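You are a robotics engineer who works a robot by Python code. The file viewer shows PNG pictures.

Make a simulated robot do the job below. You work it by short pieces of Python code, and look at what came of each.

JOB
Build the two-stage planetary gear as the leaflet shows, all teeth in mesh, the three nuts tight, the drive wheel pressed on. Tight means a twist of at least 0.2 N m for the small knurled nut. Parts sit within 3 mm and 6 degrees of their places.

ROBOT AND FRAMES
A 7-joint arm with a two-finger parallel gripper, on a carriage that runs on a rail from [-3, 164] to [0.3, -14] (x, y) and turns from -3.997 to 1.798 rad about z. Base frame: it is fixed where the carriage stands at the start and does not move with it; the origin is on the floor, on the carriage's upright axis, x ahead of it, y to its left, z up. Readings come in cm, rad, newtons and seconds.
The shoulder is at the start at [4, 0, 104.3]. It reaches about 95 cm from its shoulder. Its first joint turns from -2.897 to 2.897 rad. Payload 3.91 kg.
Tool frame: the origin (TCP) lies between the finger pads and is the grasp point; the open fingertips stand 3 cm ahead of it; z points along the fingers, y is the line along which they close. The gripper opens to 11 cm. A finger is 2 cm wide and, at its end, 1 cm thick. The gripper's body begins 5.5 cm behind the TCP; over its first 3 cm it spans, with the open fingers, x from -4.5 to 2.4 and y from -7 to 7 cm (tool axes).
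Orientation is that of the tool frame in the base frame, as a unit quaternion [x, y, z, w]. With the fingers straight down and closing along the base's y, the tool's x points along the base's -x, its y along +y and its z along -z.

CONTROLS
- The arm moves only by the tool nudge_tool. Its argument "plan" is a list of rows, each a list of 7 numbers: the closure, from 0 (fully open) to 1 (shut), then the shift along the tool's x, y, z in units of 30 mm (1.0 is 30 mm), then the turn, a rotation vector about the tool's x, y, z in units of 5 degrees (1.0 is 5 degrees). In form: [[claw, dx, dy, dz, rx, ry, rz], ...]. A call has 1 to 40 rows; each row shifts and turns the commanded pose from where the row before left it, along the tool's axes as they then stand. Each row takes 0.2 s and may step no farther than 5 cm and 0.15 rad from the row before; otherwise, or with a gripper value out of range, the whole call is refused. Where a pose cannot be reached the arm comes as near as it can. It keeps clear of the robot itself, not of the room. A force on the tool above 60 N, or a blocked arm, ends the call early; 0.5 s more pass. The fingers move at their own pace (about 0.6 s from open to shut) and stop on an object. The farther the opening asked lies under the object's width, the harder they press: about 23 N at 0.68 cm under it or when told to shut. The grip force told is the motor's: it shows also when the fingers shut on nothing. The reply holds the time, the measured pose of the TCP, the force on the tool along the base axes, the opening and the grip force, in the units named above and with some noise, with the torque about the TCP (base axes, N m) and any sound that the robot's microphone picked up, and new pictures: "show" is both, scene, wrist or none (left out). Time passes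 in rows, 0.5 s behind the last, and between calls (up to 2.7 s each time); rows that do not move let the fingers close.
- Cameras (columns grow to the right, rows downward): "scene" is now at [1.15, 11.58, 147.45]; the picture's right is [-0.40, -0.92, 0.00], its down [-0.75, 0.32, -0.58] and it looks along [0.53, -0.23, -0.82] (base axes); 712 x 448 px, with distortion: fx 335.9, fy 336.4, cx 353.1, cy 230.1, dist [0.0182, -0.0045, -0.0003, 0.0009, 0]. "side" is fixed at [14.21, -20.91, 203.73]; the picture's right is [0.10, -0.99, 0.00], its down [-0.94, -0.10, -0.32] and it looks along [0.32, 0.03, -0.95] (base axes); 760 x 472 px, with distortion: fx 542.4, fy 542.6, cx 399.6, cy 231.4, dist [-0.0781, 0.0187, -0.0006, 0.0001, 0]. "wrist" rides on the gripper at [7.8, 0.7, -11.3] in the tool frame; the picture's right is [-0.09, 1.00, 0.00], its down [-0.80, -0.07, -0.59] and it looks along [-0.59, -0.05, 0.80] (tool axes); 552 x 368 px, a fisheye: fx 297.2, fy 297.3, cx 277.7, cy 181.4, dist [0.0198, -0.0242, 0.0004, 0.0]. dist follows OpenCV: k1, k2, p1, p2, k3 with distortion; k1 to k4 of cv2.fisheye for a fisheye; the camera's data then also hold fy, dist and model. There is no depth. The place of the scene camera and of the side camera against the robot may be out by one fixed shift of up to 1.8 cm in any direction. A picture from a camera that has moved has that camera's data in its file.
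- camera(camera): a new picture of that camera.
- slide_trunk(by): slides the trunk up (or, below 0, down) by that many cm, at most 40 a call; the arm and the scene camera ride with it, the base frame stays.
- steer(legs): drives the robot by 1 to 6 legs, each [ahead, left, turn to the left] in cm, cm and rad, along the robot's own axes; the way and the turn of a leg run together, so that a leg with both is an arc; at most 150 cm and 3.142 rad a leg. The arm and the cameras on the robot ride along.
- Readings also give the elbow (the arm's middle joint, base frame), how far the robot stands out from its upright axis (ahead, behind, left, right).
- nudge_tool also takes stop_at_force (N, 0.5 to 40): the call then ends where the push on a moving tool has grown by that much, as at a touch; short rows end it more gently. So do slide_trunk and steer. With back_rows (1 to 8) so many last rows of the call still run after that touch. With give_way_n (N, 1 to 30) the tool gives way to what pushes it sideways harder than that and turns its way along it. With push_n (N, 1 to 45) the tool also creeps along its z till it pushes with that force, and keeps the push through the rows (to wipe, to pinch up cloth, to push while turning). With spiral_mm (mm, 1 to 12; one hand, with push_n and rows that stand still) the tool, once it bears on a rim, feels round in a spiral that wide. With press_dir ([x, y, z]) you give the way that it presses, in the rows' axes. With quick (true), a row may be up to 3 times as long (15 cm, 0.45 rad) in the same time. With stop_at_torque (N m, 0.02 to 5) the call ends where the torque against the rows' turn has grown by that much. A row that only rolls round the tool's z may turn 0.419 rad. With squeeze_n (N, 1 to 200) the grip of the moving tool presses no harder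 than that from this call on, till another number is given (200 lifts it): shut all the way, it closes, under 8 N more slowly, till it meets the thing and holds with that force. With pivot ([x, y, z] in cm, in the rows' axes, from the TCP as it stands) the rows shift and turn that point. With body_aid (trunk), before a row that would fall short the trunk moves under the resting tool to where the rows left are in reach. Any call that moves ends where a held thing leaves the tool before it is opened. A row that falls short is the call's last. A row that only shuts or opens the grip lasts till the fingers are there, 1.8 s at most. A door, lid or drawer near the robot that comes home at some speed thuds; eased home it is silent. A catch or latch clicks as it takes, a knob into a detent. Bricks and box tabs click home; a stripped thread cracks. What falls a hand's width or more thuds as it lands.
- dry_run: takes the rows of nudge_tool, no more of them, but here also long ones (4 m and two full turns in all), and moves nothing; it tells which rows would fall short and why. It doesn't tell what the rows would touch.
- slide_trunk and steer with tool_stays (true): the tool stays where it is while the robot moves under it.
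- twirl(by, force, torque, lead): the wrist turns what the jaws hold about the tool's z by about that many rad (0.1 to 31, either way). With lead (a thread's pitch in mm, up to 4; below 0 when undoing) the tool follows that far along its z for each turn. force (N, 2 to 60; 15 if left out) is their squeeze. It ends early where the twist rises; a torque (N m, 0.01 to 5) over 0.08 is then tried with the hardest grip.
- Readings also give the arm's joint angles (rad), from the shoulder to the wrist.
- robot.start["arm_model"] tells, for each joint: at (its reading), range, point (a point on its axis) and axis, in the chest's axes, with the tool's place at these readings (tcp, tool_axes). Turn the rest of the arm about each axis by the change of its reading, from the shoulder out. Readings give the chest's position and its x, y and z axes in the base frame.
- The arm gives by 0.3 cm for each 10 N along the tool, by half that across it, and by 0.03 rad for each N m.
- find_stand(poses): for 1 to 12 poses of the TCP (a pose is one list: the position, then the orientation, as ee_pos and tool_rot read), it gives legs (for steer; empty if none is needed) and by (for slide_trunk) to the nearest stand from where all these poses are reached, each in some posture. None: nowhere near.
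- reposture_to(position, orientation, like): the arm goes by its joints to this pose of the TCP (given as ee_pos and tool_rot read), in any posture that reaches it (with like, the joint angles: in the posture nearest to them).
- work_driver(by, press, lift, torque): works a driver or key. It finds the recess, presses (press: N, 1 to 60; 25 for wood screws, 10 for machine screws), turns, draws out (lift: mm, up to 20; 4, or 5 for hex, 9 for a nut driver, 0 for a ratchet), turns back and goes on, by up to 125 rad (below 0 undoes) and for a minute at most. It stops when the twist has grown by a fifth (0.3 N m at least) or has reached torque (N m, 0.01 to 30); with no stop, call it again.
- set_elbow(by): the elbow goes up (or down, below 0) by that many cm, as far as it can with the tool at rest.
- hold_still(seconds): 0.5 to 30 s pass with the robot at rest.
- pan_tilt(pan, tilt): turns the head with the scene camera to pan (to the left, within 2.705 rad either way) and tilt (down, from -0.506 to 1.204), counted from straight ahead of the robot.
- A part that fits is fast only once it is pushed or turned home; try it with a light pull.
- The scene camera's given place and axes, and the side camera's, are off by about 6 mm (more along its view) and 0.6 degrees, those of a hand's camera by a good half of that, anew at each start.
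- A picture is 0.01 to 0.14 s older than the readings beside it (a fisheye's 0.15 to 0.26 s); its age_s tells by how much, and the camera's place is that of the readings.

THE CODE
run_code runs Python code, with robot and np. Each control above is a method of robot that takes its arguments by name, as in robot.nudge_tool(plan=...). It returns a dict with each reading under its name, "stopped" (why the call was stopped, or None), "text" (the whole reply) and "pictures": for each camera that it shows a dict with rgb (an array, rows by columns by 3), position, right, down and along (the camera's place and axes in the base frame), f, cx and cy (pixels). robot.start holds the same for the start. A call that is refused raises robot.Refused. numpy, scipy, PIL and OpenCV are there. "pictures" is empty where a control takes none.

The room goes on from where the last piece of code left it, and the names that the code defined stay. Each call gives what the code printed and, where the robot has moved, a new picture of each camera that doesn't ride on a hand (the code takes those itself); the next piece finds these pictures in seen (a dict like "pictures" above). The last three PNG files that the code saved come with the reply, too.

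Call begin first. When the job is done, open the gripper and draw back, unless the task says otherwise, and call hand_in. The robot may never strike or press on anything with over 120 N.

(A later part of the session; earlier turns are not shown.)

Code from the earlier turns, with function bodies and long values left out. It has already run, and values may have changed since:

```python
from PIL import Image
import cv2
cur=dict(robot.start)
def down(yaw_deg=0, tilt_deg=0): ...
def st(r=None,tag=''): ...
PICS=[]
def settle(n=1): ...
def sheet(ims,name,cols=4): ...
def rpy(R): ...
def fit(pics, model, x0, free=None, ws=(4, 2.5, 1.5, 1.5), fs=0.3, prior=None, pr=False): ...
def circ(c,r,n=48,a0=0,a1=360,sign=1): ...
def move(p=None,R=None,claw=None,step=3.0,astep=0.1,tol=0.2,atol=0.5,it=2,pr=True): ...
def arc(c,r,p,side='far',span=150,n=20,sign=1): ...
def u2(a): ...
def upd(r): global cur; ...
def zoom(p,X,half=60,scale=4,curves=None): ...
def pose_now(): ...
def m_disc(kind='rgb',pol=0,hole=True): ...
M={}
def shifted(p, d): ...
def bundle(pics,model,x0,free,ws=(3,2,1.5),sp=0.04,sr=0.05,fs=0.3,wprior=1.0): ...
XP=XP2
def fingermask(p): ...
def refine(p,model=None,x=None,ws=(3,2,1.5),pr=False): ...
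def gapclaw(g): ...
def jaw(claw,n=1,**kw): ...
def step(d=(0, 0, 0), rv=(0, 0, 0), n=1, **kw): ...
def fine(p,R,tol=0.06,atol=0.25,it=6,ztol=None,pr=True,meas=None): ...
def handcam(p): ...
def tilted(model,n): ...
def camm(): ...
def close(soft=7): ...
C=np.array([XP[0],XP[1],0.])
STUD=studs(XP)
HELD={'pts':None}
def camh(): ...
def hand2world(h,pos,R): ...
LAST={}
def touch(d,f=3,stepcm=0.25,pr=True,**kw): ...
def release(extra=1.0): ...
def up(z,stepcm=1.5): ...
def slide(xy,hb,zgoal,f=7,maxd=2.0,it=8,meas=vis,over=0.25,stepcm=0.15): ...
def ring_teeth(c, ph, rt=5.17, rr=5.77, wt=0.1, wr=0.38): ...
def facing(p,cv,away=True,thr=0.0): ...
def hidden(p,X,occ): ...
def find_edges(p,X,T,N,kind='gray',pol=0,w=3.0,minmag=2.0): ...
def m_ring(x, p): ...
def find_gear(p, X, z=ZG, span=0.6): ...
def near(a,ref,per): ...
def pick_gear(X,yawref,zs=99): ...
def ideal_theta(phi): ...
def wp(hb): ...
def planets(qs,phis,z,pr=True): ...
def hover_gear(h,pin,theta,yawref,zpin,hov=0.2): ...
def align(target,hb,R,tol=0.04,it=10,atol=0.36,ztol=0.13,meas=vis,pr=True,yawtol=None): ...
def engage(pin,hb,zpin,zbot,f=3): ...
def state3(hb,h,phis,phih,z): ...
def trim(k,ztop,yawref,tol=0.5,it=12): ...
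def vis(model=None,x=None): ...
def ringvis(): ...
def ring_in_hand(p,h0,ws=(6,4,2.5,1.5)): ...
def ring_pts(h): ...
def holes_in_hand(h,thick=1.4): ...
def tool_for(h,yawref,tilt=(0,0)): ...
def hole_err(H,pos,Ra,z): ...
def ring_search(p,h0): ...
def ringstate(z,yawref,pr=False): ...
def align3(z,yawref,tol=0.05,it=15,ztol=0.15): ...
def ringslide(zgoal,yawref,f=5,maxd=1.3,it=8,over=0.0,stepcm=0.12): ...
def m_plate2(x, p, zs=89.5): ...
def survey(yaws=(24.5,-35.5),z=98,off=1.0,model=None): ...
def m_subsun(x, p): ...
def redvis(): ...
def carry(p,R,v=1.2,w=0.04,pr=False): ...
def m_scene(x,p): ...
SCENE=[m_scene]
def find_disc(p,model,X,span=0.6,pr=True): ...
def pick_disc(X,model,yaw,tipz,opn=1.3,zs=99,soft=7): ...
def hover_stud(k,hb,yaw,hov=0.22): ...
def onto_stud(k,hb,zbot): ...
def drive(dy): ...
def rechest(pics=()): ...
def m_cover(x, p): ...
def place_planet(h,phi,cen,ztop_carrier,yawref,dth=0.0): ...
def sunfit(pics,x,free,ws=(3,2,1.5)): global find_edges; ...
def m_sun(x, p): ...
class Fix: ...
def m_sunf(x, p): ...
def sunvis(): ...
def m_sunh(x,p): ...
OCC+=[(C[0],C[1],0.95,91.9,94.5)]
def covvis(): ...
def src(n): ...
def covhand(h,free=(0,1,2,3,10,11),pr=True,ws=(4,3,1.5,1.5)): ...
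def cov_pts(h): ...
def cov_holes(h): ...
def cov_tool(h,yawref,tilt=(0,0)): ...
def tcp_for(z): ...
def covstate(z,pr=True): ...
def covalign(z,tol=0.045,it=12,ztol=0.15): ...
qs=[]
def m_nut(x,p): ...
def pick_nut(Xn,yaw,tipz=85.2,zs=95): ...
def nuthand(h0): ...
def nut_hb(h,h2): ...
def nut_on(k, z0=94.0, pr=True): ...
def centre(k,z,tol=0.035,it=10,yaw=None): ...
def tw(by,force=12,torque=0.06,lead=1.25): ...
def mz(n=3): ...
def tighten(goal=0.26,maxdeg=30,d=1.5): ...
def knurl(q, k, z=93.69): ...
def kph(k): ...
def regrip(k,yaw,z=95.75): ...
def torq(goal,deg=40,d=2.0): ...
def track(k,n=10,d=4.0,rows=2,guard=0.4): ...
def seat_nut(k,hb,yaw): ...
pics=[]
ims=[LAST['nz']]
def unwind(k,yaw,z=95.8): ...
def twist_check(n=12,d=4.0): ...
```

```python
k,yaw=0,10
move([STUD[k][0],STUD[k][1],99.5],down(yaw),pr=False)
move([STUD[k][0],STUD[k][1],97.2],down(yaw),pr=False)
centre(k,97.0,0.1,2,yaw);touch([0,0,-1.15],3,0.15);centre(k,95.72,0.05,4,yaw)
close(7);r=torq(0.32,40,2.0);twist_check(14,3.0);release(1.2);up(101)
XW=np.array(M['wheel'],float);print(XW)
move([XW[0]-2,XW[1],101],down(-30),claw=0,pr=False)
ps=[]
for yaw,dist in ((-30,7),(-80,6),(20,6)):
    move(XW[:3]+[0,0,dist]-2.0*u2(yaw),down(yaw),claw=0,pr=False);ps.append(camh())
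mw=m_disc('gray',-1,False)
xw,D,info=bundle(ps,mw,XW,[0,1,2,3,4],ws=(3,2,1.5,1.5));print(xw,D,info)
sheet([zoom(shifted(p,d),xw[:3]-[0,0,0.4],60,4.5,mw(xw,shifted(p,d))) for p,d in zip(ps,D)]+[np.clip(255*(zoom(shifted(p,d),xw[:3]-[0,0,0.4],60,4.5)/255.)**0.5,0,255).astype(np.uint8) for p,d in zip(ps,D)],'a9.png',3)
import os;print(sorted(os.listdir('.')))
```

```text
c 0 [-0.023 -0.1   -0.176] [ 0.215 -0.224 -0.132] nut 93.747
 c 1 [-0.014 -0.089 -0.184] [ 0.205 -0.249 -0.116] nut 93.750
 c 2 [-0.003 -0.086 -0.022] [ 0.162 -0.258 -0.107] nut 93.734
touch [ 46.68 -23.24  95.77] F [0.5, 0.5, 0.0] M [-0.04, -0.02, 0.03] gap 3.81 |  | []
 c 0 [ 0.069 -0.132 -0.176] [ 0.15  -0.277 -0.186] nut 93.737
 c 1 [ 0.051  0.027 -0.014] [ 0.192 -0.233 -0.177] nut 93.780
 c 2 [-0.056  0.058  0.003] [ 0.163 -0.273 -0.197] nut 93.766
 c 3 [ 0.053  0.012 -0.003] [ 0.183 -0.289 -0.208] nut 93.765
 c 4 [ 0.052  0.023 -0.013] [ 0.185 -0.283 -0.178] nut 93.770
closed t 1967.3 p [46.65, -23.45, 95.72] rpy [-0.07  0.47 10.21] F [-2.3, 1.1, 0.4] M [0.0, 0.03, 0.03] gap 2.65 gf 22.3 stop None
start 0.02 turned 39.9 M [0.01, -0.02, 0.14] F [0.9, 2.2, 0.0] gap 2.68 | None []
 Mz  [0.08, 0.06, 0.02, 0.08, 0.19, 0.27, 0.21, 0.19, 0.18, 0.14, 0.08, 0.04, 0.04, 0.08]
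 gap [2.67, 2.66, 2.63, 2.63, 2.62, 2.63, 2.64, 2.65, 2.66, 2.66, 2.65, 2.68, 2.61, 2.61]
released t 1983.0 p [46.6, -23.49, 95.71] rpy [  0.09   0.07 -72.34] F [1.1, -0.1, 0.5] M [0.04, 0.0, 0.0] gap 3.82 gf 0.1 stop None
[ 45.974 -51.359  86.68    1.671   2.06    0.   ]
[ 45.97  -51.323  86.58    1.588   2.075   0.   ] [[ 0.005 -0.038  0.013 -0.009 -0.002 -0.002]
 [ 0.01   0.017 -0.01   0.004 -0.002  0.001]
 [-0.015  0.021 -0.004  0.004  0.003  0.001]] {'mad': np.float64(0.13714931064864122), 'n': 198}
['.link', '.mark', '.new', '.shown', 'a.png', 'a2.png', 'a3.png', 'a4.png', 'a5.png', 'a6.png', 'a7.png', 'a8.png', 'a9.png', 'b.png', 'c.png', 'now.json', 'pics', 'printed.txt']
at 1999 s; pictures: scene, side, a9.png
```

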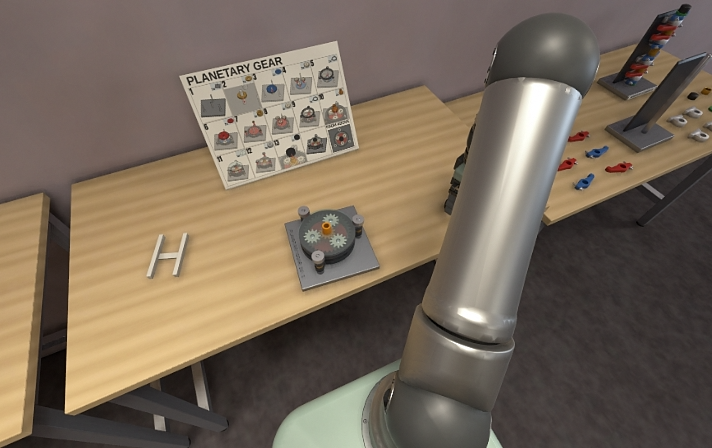

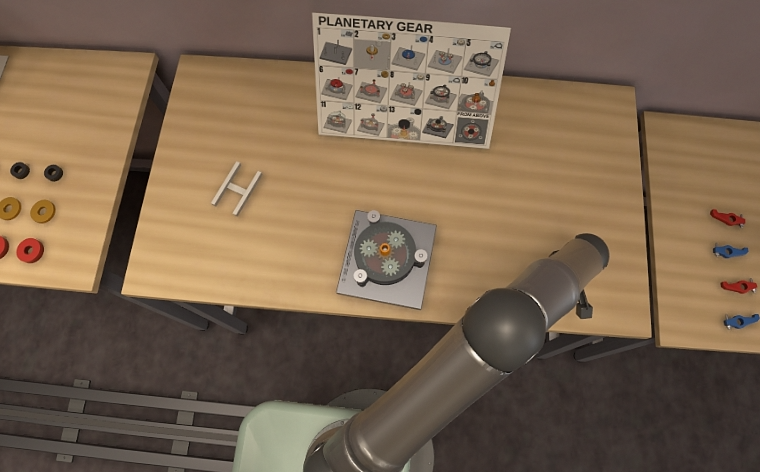

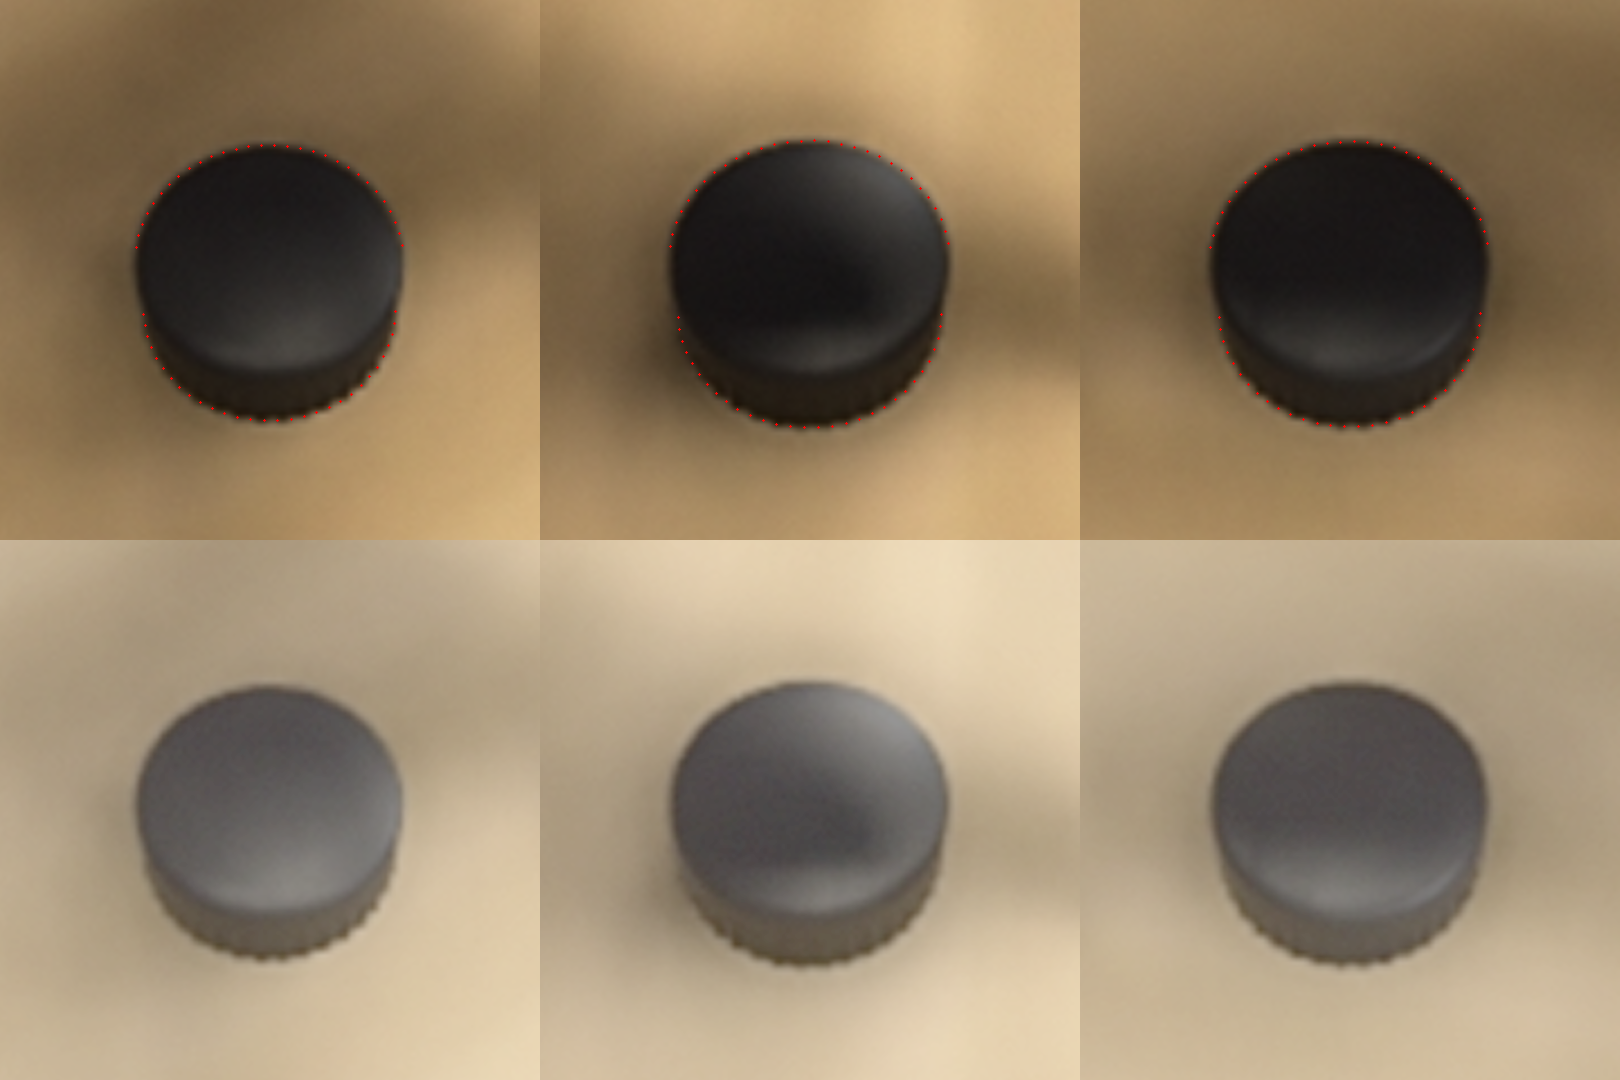

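```python
cands=[]
for n,v in list(globals().items()):
    if isinstance(v,dict) and 'rgb' in v: cands.append((n,v))
    elif isinstance(v,(list,tuple)) and len(v) and isinstance(v[0],dict) and 'rgb' in v[0]:
        cands+=[('%s[%d]'%(n,i),u) for i,u in enumerate(v) if isinstance(u,dict) and 'rgb' in u]
L13=np.array([80,-20,88.])
out=[]
for n,v in cands:
    d=L13-np.array(v['position']);c=d@np.array(v['along'])/np.linalg.norm(d)
    out.append((round(float(np.linalg.norm(d)),1),round(float(c),2),n,v['rgb'].shape[:2]))
print(sorted([o for o in out if o[1]>0.85])[:12]);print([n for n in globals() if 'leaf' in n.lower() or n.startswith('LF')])
```

```text
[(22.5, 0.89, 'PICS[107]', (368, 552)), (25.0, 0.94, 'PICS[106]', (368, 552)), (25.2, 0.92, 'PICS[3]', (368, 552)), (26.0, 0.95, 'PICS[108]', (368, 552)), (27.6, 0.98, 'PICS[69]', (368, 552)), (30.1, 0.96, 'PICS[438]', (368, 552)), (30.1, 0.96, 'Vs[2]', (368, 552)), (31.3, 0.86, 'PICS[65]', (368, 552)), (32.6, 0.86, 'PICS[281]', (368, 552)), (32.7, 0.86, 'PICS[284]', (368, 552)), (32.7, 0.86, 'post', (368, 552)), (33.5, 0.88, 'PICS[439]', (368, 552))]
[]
at 1999 s; pictures: none, as the robot has not moved
```

```python
sheet([cv2.resize(PICS[i]['rgb'][::-1,::-1],None,fx=1.6,fy=1.6,interpolation=cv2.INTER_CUBIC) for i in (3,69,106,107,108,65)],'b1.png',2)
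```

```text
at 1999 s; pictures: b1.png
```

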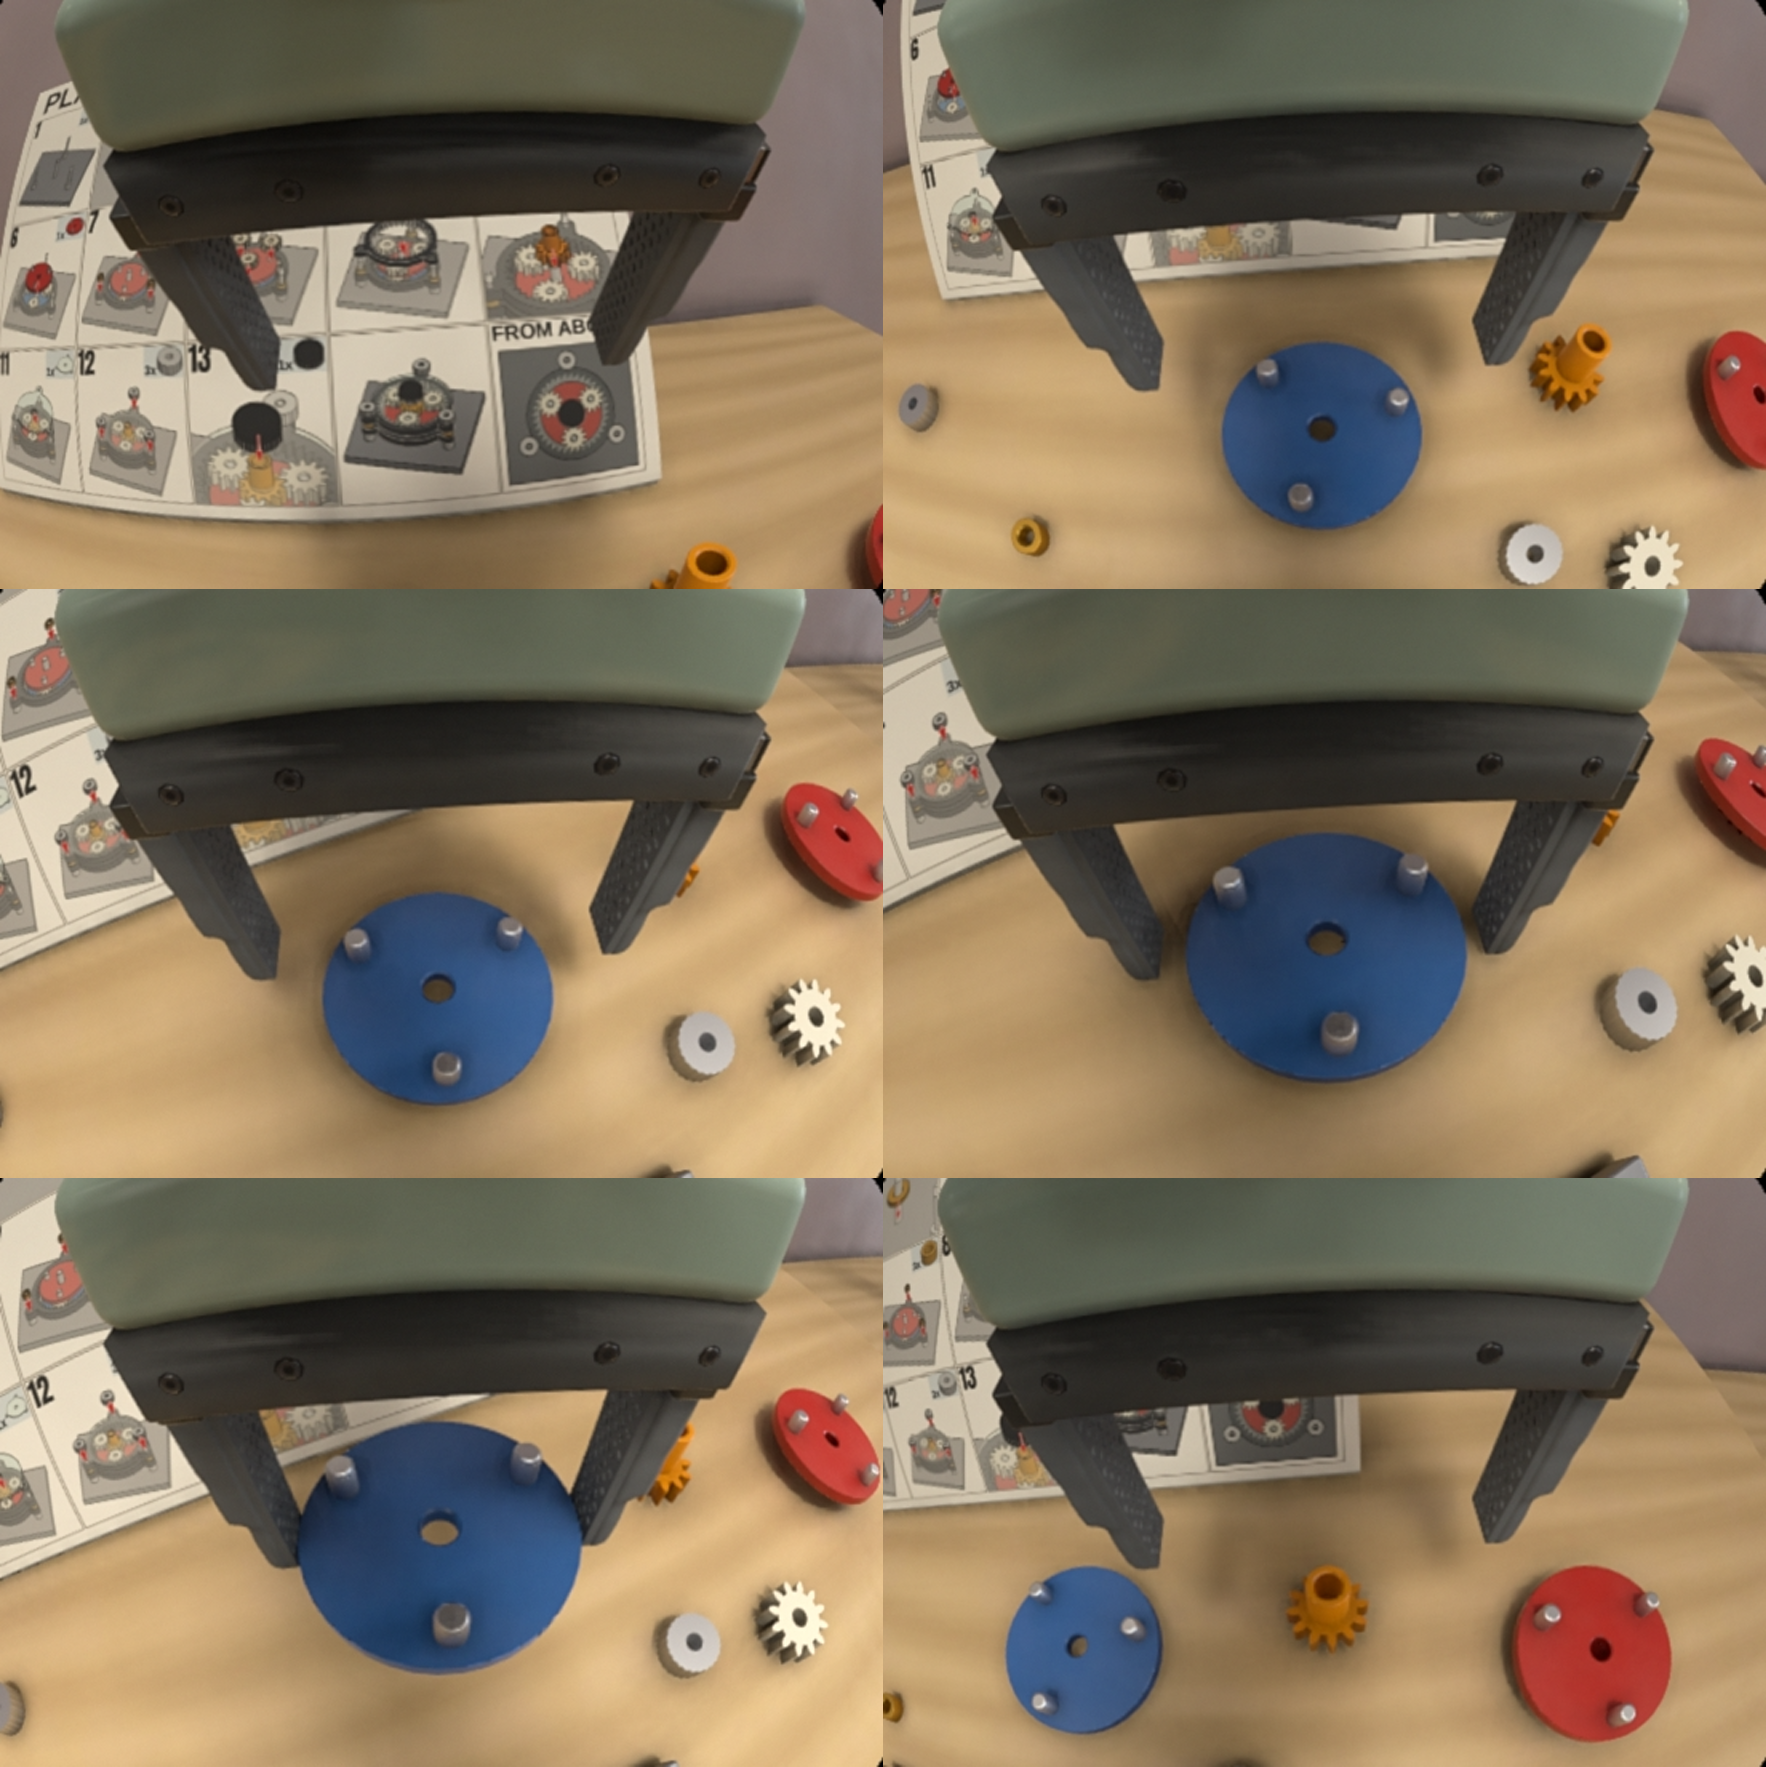

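```python
def m_hub(x,p):
    c=np.array(x[:3]);return [(*arc(c,x[3],p,'far',170,30),'rb',1),(*circ(c,x[4],24,sign=-1),'gray',1)]
qs2=[refine(p,SCENE[0],XP) for p in pics]+qs
_occ=list(OCC);OCC.clear()
try:
    xh,info=fit(qs2,m_hub,[C[0],C[1],94.5,1.0,0.64],ws=(3,2,1.5),pr=True)
finally: OCC.extend(_occ)
sheet([zoom(q,xh[:3],30,7,m_hub(xh,q)) for q in qs2],'b2.png',3)
XW=np.array([xw[0],xw[1],86.62,1.62,2.075,0])
hW=pick_disc(XW,mw,-30,85.25,zs=93)
Image.fromarray(LAST['hand']).save('a3.png');st()
```

```text
[ 47.506 -15.644  94.479   1.      0.636] n 315 / 324 mad 0.17 inl 0.88
found [ 45.948 -51.301  86.62 ] inl 0.93 n 60
found [ 45.958 -51.342  86.62 ] inl 0.97 n 60
fine 3 err [-0.097  0.052  0.026] [-0.122 -0.098 -0.141] F [-0.2, -0.4, 0.6]
touch [ 46.1  -51.38  88.23] F [0.4, 0.8, 0.1] M [0.01, -0.01, 0.01] gap 5.49 |  | []
found [ 45.981 -51.227  86.62 ] inl 0.80 n 60
offset [-0.117  0.143]
closed t 2015.3 p [45.88, -51.29, 88.22] rpy [  0.11   0.03 -30.13] F [-0.4, 0.1, 0.1] M [0.03, -0.01, 0.02] gap 4.03 gf 22.3 stop None
[ 0.061  0.02  -1.598  1.62   2.075  0.   ] n 44 / 60 mad 0.11 inl 0.68
[ 0.05   0.02  -1.579  1.62   2.075  0.   ] n 44 / 60 mad 0.13 inl 0.70
 t 2017.0 p [45.93, -51.23, 92.25] rpy [  0.11   0.03 -30.13] F [-0.1, 0.9, -1.2] M [0.0, 0.0, 0.0] gap 4.03 gf 22.1 stop None
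at 2017 s; pictures: scene, side, b2.png, a3.png
```

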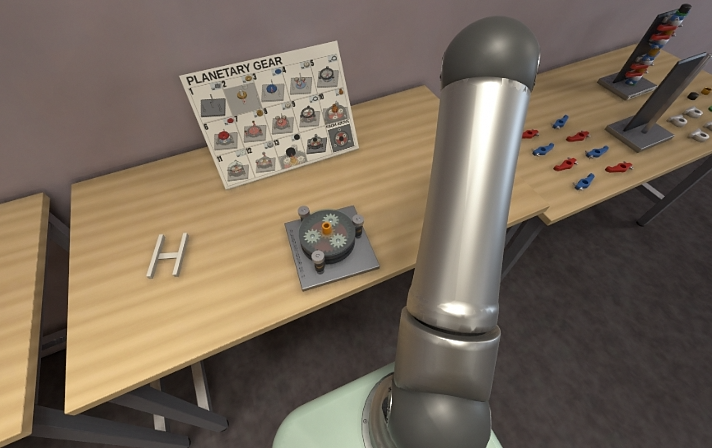

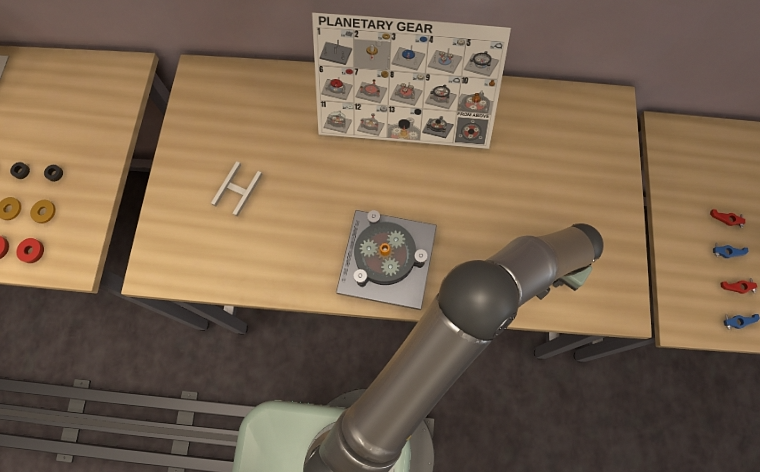

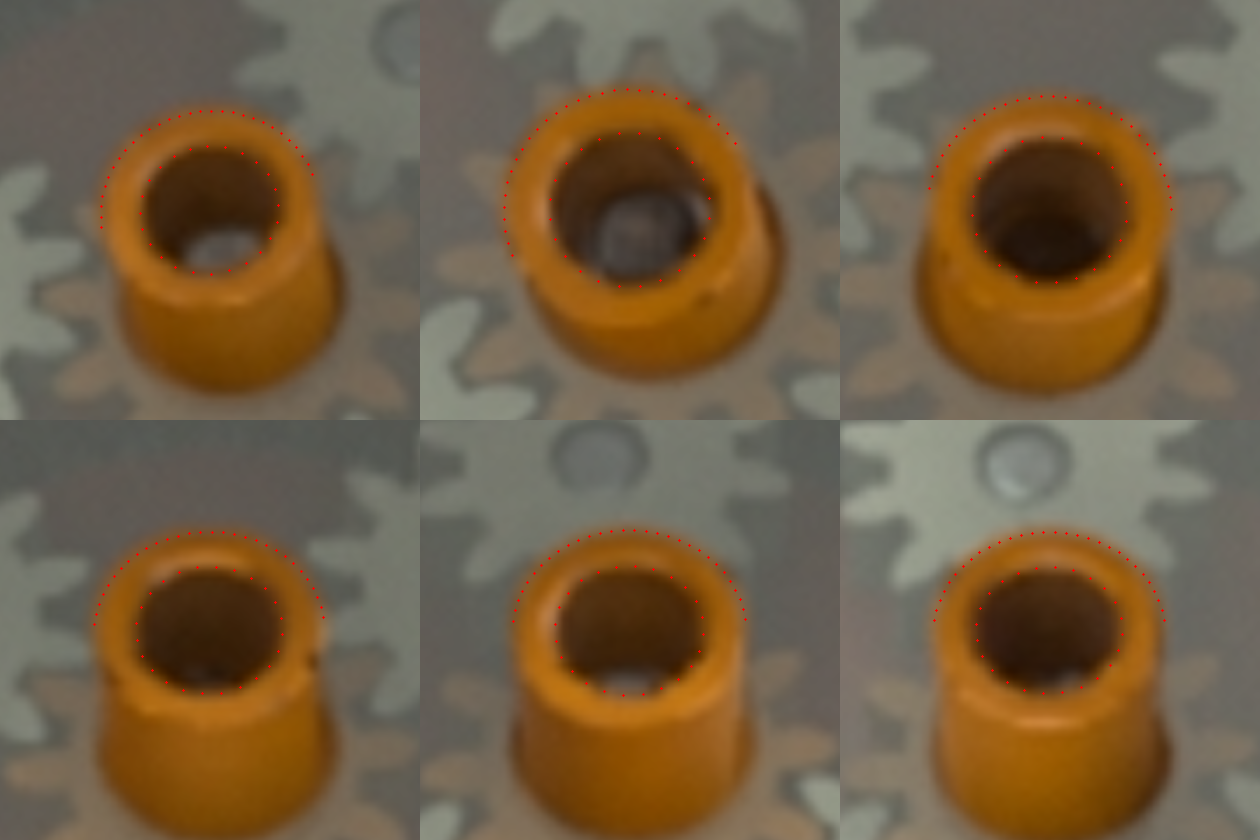

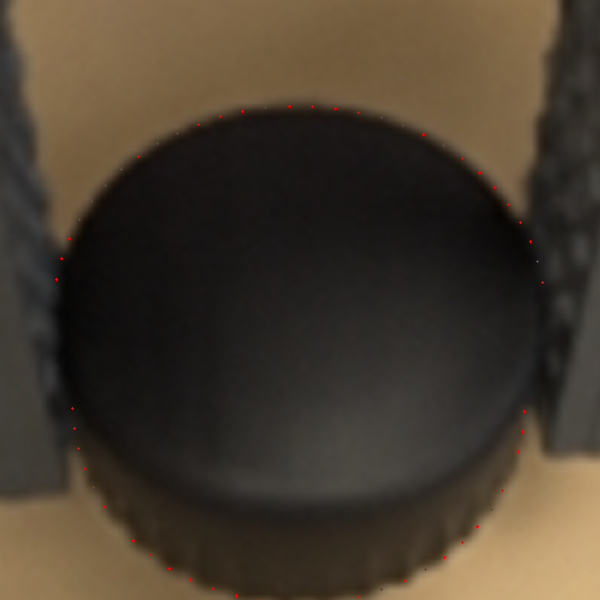

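```python
hb=np.array([0.055,0.02,-3.22]);HUB=np.array([47.51,-15.645,0])
up(102);carry([HUB[0],HUB[1],102],down(0),v=2,w=0.06);carry(HUB+[0,0,94.5+0.8+3.22],down(0))
align(HUB+[0,0,94.75],hb,down(0),tol=0.04)
r=touch([0,0,-1.0],4,0.05);settle(3);e=wp(hb)-HUB-[0,0,94.5];print('at',e,cur['mean force'],cur['moment'])
Image.fromarray(zoom(LAST['q'],HUB+[0,0,94.5],110,4)).save('b3.png')
```

```text
al 0 [-0.061 -0.155 -0.454] [-0.219  0.175 -0.207] [-0.5, 0.1, 0.3]
 al 1 [-0.088  0.098 -0.128] [-0.188  0.141 -0.181] [0.2, 1.1, -0.5]
 al 2 [-0.086  0.098 -0.13 ] [-0.188  0.141 -0.181] [0.1, -0.5, -0.5]
 al 3 [0.032 0.146 0.002] [-0.165  0.144 -0.156] [-0.3, -0.5, -0.8]
 al 4 [ 0.012  0.137 -0.003] [-0.15   0.138 -0.221] [-0.4, 0.6, -0.5]
 al 5 [ 0.087  0.022 -0.013] [-0.191  0.221 -0.213] [0.7, 0.2, -0.2]
 al 6 [-0.004  0.059  0.002] [-0.167  0.183 -0.185] [-0.2, 1.6, -1.4]
 al 7 [-0.003  0.05   0.007] [-0.16   0.18  -0.209] [-0.4, -0.3, -1.4]
 al 8 [-0.058 -0.094 -0.042] [-0.2    0.202 -0.205] [-1.1, 0.1, -1.0]
 al 9 [ 0.052 -0.042 -0.015] [-0.205  0.183 -0.262] [-0.4, 0.2, -1.3]
 al 10 [ 0.056 -0.047 -0.019] [-0.206  0.185 -0.268] [0.3, -0.5, -0.7]
touch [ 47.34 -15.56  96.92] F [0.3, 0.7, -0.8] M [-0.01, -0.01, 0.01] gap 4.03 |  | []
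at [-0.004 -0.001 -0.725] [0.34, 0.06, -0.13] [0.02, -0.04, 0.01]
at 2037 s; pictures: scene, side, b3.png
```

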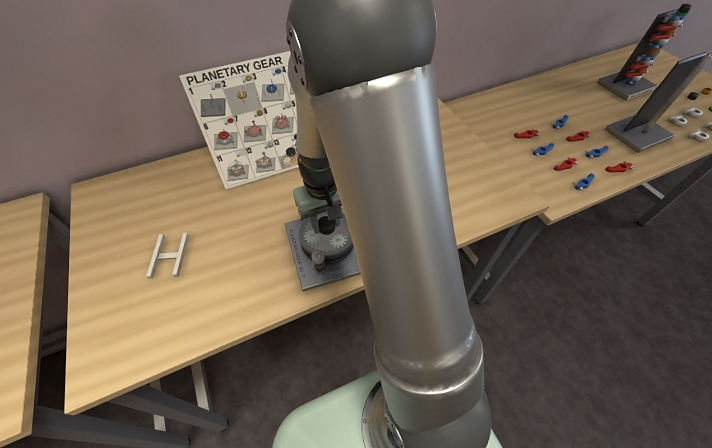

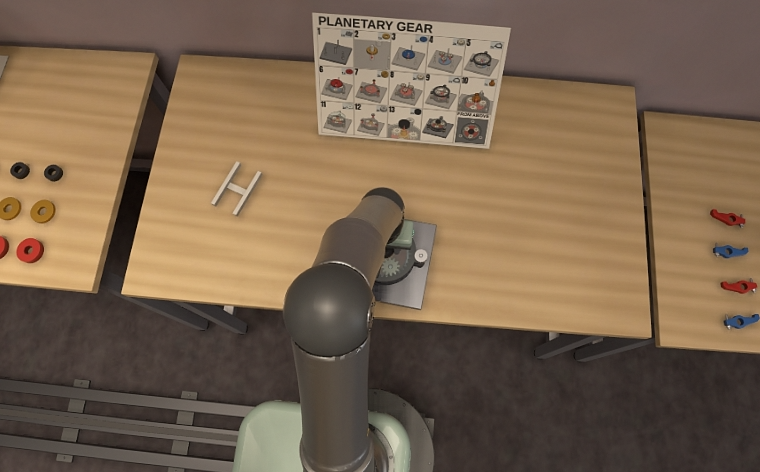

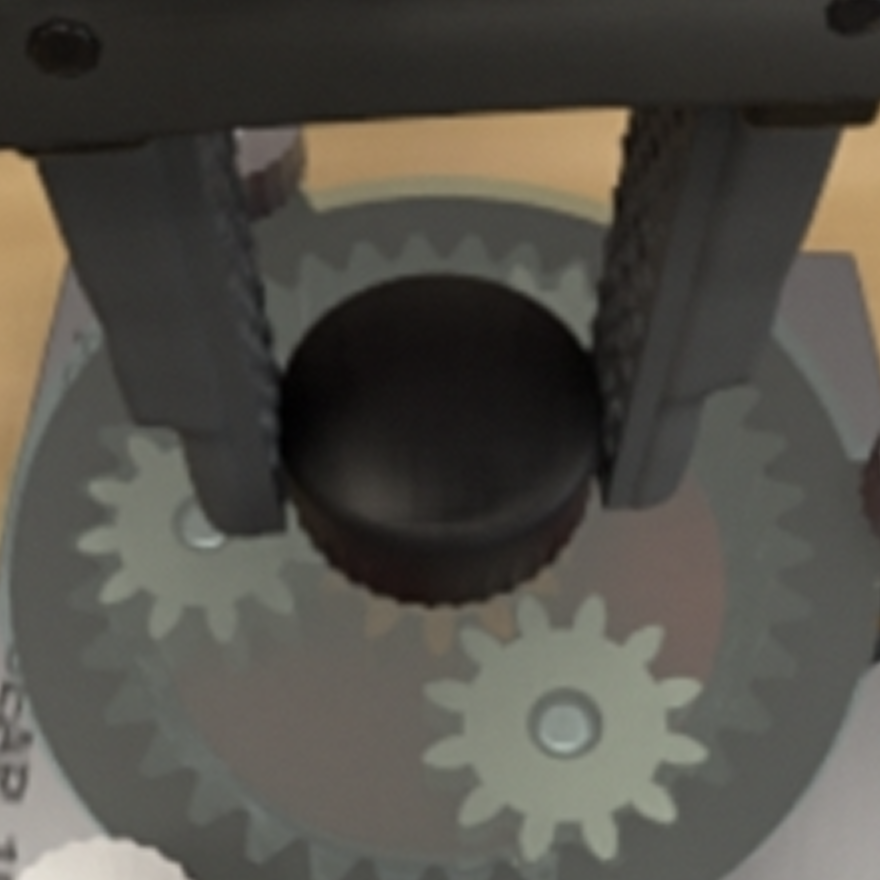

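```python
def wheelhand():
    p=LAST['p'];q=handcam(p);q['mask']=p['fmask']
    h,info=fit(q,mw,hW,[2],ws=(3,2,1.5));return h[2]-hW[2],info['inl']
print(wheelhand())
r=touch([0,0,-0.9],6,0.05);settle(3);e=wp(hb)-HUB-[0,0,94.5];print('at',e,cur['mean force'],cur['moment'],wheelhand())
print(r['text'])
Image.fromarray(zoom(LAST['q'],HUB+[0,0,94.5],110,4)).save('b3.png')
```

```text
(np.float64(0.001170291761892317), 0.7)
touch [ 47.44 -15.64  96.72] F [-0.1, 0.1, 0.3] M [-0.01, -0.01, -0.02] gap 4.03 | stopped in row 10: the force on the tool changed by as much  | ['heard: snap']
at [ 0.059  0.01  -0.934] [-0.21, 0.46, 0.24] [0.03, 0.01, 0.04] (np.float64(-0.00031582771360993966), 0.7)
t: 2039.5
ee_pos: [47.47, -15.62, 96.63]
tool_rot: [-0.002, 1.0, 0.002, 0.001]
ft_force: [-0.1, 0.1, 0.3]
moment: [-0.01, -0.01, -0.02]
finger_gap: 4.03
gripper_force: 22.6
joint angles: [-0.056, 0.471, -0.112, 2.103, 0.099, 0.571, -0.134]
elbow: [25.11, -13.28, 145.38]
joints allow a turn about the tool's z of: [4.014, -3.84]
trunk travel left (down, up): [-57.8, 1.2]
robot x, y, heading: [0.44, -14.16, -0.004]
stands out: [52.3, 20.9, 199.0, 21.5]
chest position: [0.3, -13.85, 113.17]
chest axes: [[1.0, -0.0053, 0.0], [0.0053, 1.0, 0.0], [0.0, 0.0, 1.0]]
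head pan, tilt: [-0.408, 0.956]
heard: snap
stopped in row 10: the force on the tool changed by as much as was asked; the commanded pose now lies on the row's line, as far along as the tool got
at 2040 s; pictures: scene, side, b3.png
```

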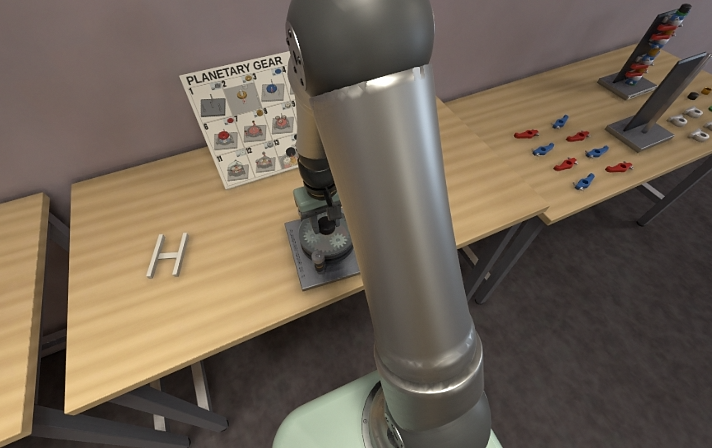

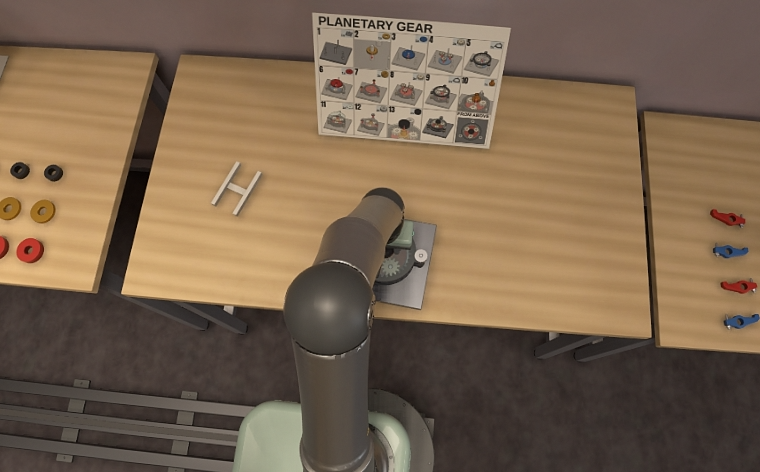

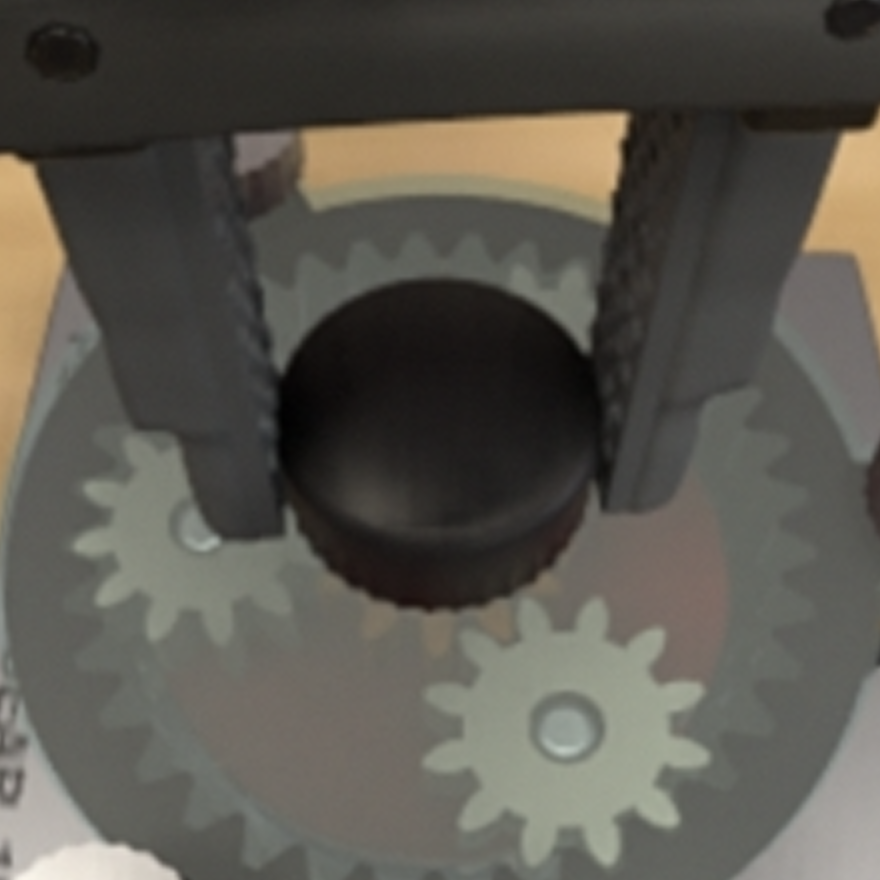

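```python
r=touch([0,0,-0.6],12,0.05);settle(3);e=wp(hb)-HUB-[0,0,94.5];print('at',e,cur['mean force'],cur['moment'],wheelhand())
r=step([0,0,-0.2]);settle(3);e=wp(hb)-HUB-[0,0,94.5];print('pressed',e,cur['mean force'],wheelhand(),[l for l in r['text'].split('\n') if 'heard' in l])
r=step([0,0,0.2]);settle(3);e=wp(hb)-HUB-[0,0,94.5];print('eased',e,cur['mean force'],wheelhand())
```

```text
touch [ 47.47 -15.59  96.72] F [0.5, 0.1, 0.3] M [-0.04, -0.04, -0.02] gap 4.03 | stopped in row 10: the force on the tool changed by as much  | []
at [ 0.055  0.015 -0.931] [1.91, -0.52, -0.02] [-0.04, -0.16, 0.02] (np.float64(0.004367739489731015), 0.7)
pressed [ 0.058  0.009 -0.955] [2.78, 0.52, 4.93] (np.float64(0.007571301643374939), 0.6833333333333333) []
eased [ 0.035 -0.014 -0.893] [3.8, 0.05, -1.88] (np.float64(0.007885115433574619), 0.6833333333333333)
at 2046 s; pictures: scene, side
```

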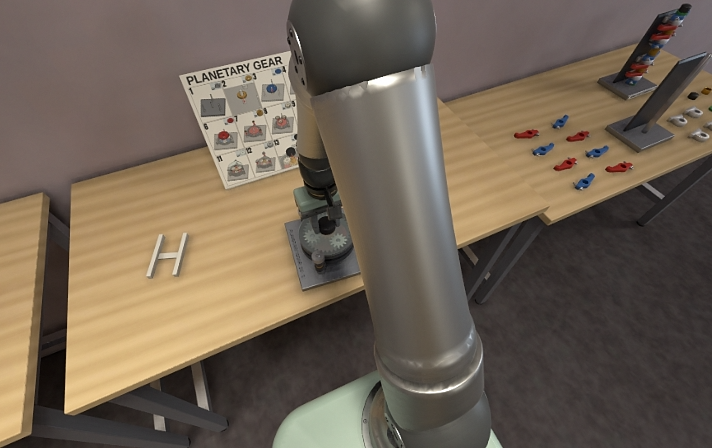

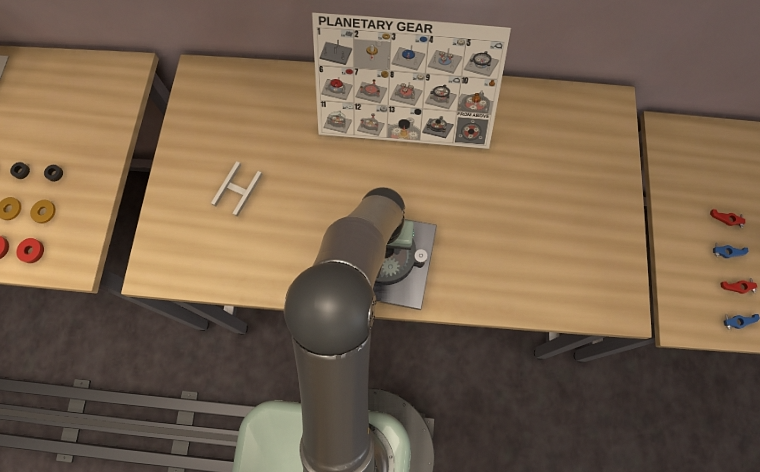

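```python
r=step([-0.0,0,0.1]);settle(3);e=wp(hb)-HUB-[0,0,94.5];print('pull',e,cur['mean force'],wheelhand(),[l for l in r['text'].split('\n') if 'heard' in l])
r=touch([0,0,-0.6],8,0.05);settle(3);e=wp(hb)-HUB-[0,0,94.5];print('back',e,cur['mean force'],wheelhand())
release(1.5);settle(2)
up(99.3)
def wheel_fit(qs,x0):
    _o=list(OCC);OCC.clear()
    try: return fit(qs,tilted(lambda x,p:[(*arc(np.array(x[:3]),x[4],p,'far',170,30),'gray',-1),(*arc(np.array(x[:3])-[0,0,x[3]],x[4],p,'near',170,30),'gray',-1)],6),x0,[0,1,2],ws=(3,2,1.5),pr=True)
    finally: OCC.extend(_o)
OCC.append((HUB[0],HUB[1],2.1,93.55,95.2))
qw=[]
for yaw in (24.5,-35.5):
    move(C-1.0*u2(yaw)+[0,0,100],down(yaw),claw=0,pr=False);qw.append(refine(camh(),SCENE[0],XP))
xw1,_=wheel_fit(qw,[HUB[0],HUB[1],95.18,1.62,2.075,0,0,0])
sheet([zoom(q,C+[0,0,93],150,3) for q in qw],'b4.png',2)
```

```text
pull [ 0.037 -0.01  -0.883] [4.05, 0.61, -4.53] (np.float64(0.007976964775096462), 0.6833333333333333) []
touch [ 47.46 -15.64  96.75] F [2.9, -0.7, 0.4] M [-0.03, -0.06, 0.0] gap 4.02 | stopped in row 9: the force on the tool changed by as much a | []
back [ 0.031  0.003 -0.936] [2.86, -1.08, 0.3] (np.float64(0.010734467406122272), 0.7)
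released t 2050.3 p [47.34, -15.54, 96.73] rpy [ 0.23 -0.    0.11] F [-0.7, 0.4, 0.6] M [0.0, 0.01, 0.01] gap 5.54 gf 0.1 stop None
[ 47.536 -15.648  95.242   1.62    2.075   0.      0.      0.   ] n 120 / 120 mad 0.20 inl 0.89
at 2057 s; pictures: scene, side, b4.png
```

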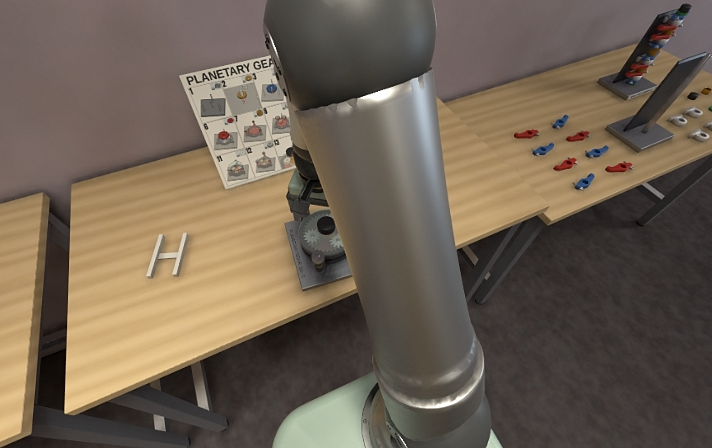

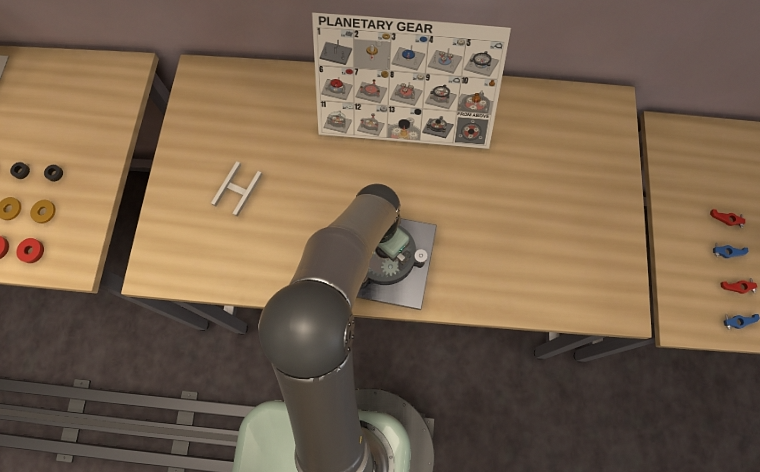

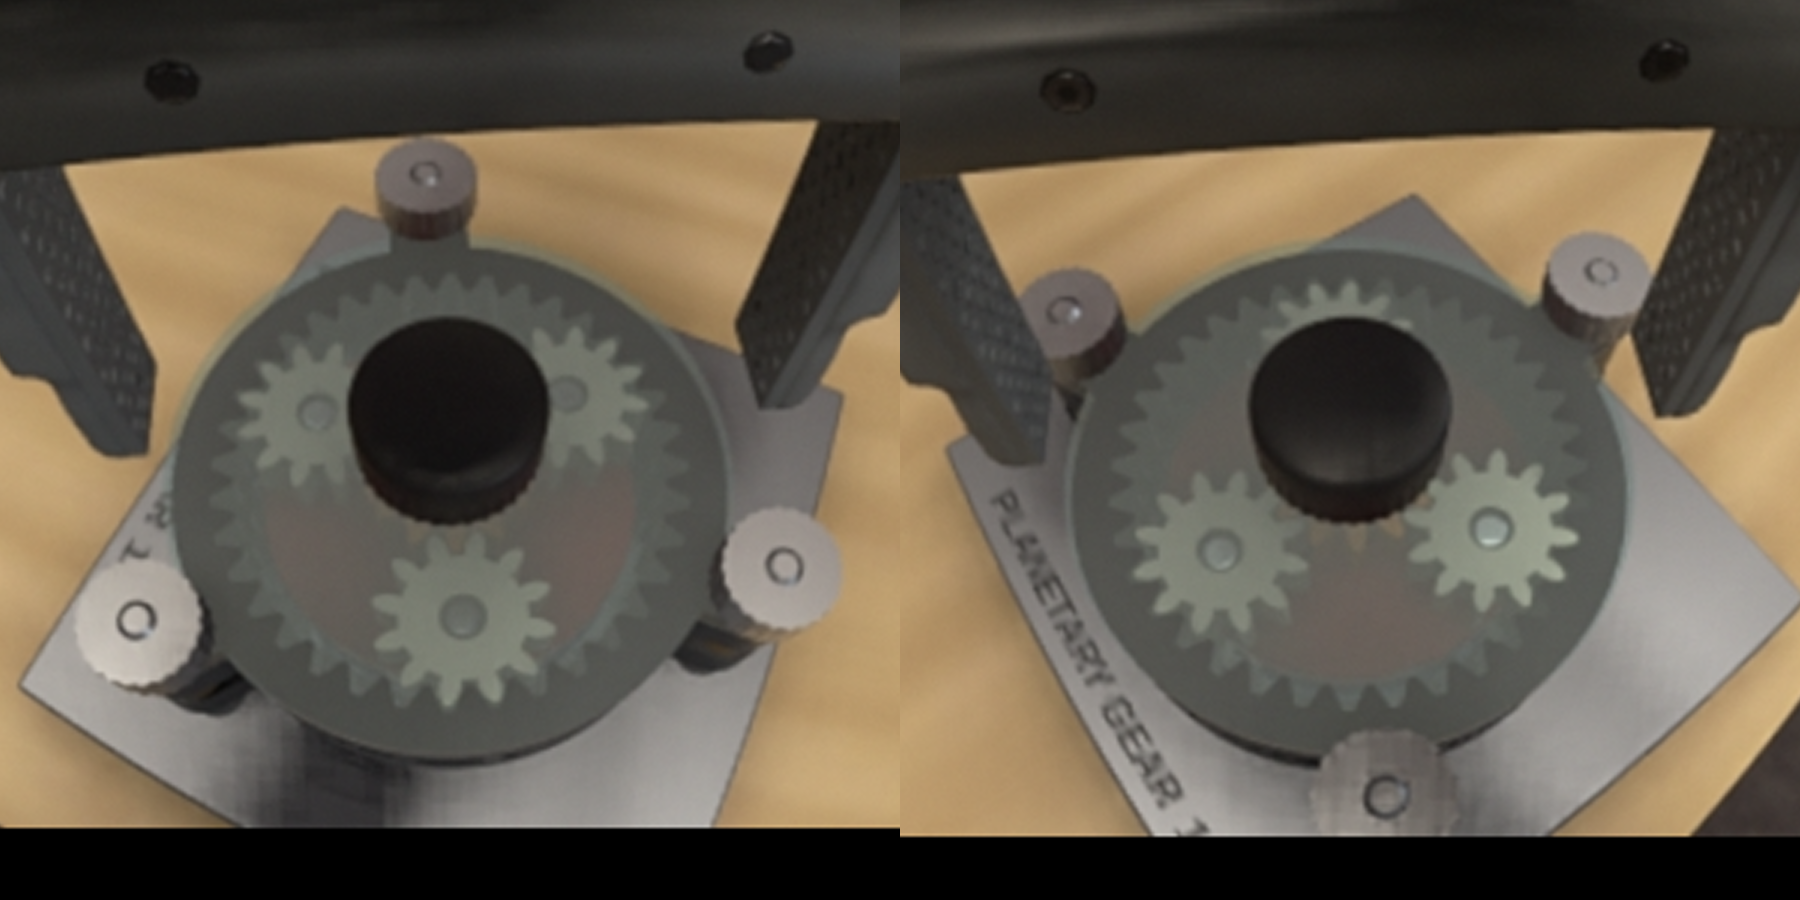

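```python
move(HUB+[0,0,100.3],down(0),pr=False);jaw(1.0,4,squeeze_n=10);HELD['pts']=None
hbt=np.array([0,0.0,-2.97])
align(HUB+[0.02,0,95.8],hbt,down(0),tol=0.08,it=4) if False else None
move(HUB+[0,0,99.1],down(0),pr=False);align(HUB+[0.02,0,95.9],hbt,down(0),tol=0.08,it=4)
r=touch([0,0,-1.0],3,0.05);settle(3);print('first touch',wp(hbt),cur['mean force'])
for i in range(5):
    r=step([0,0,-0.18],n=2);s=[l for l in r['text'].split('\n') if 'heard' in l];settle(3);print('press',wp(hbt),cur['mean force'],s)
    if cur['mean force'][2]>22: break
up(100.3);jaw(0,4,squeeze_n=200)
qw=[]
for yaw in (24.5,-35.5):
    move(C-1.0*u2(yaw)+[0,0,100],down(yaw),claw=0,pr=False);qw.append(refine(camh(),SCENE[0],XP))
xw2,_=wheel_fit(qw,xw1)
```

```text
al 0 [ 0.094  0.086 -0.322] [ 0.077 -0.279  0.291] [0.5, 0.1, 0.3]
 al 1 [-0.04  -0.036  0.009] [ 0.088 -0.273  0.256] [0.0, -0.1, -0.4]
touch [ 47.58 -15.5   98.68] F [-0.2, 0.1, 0.3] M [0.02, -0.04, -0.03] gap 0.0 | stopped in row 8: the force on the tool changed by as much a | []
first touch [ 47.571 -15.578  95.718] [-0.1, 0.01, 0.52]
press [ 47.581 -15.578  95.711] [0.2, 1.29, 5.22] []
press [ 47.584 -15.578  95.707] [-0.71, 1.14, 10.44] []
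press [ 47.597 -15.578  95.695] [-1.37, 1.47, 17.56] []
press [ 47.614 -15.59   95.696] [-3.12, 2.36, 20.22] []
press [ 47.601 -15.582  95.704] [-1.89, 1.84, 22.19] []
[ 47.554 -15.654  95.236   1.62    2.075   0.      0.      0.   ] n 120 / 120 mad 0.19 inl 0.89
at 2087 s; pictures: scene, side
```

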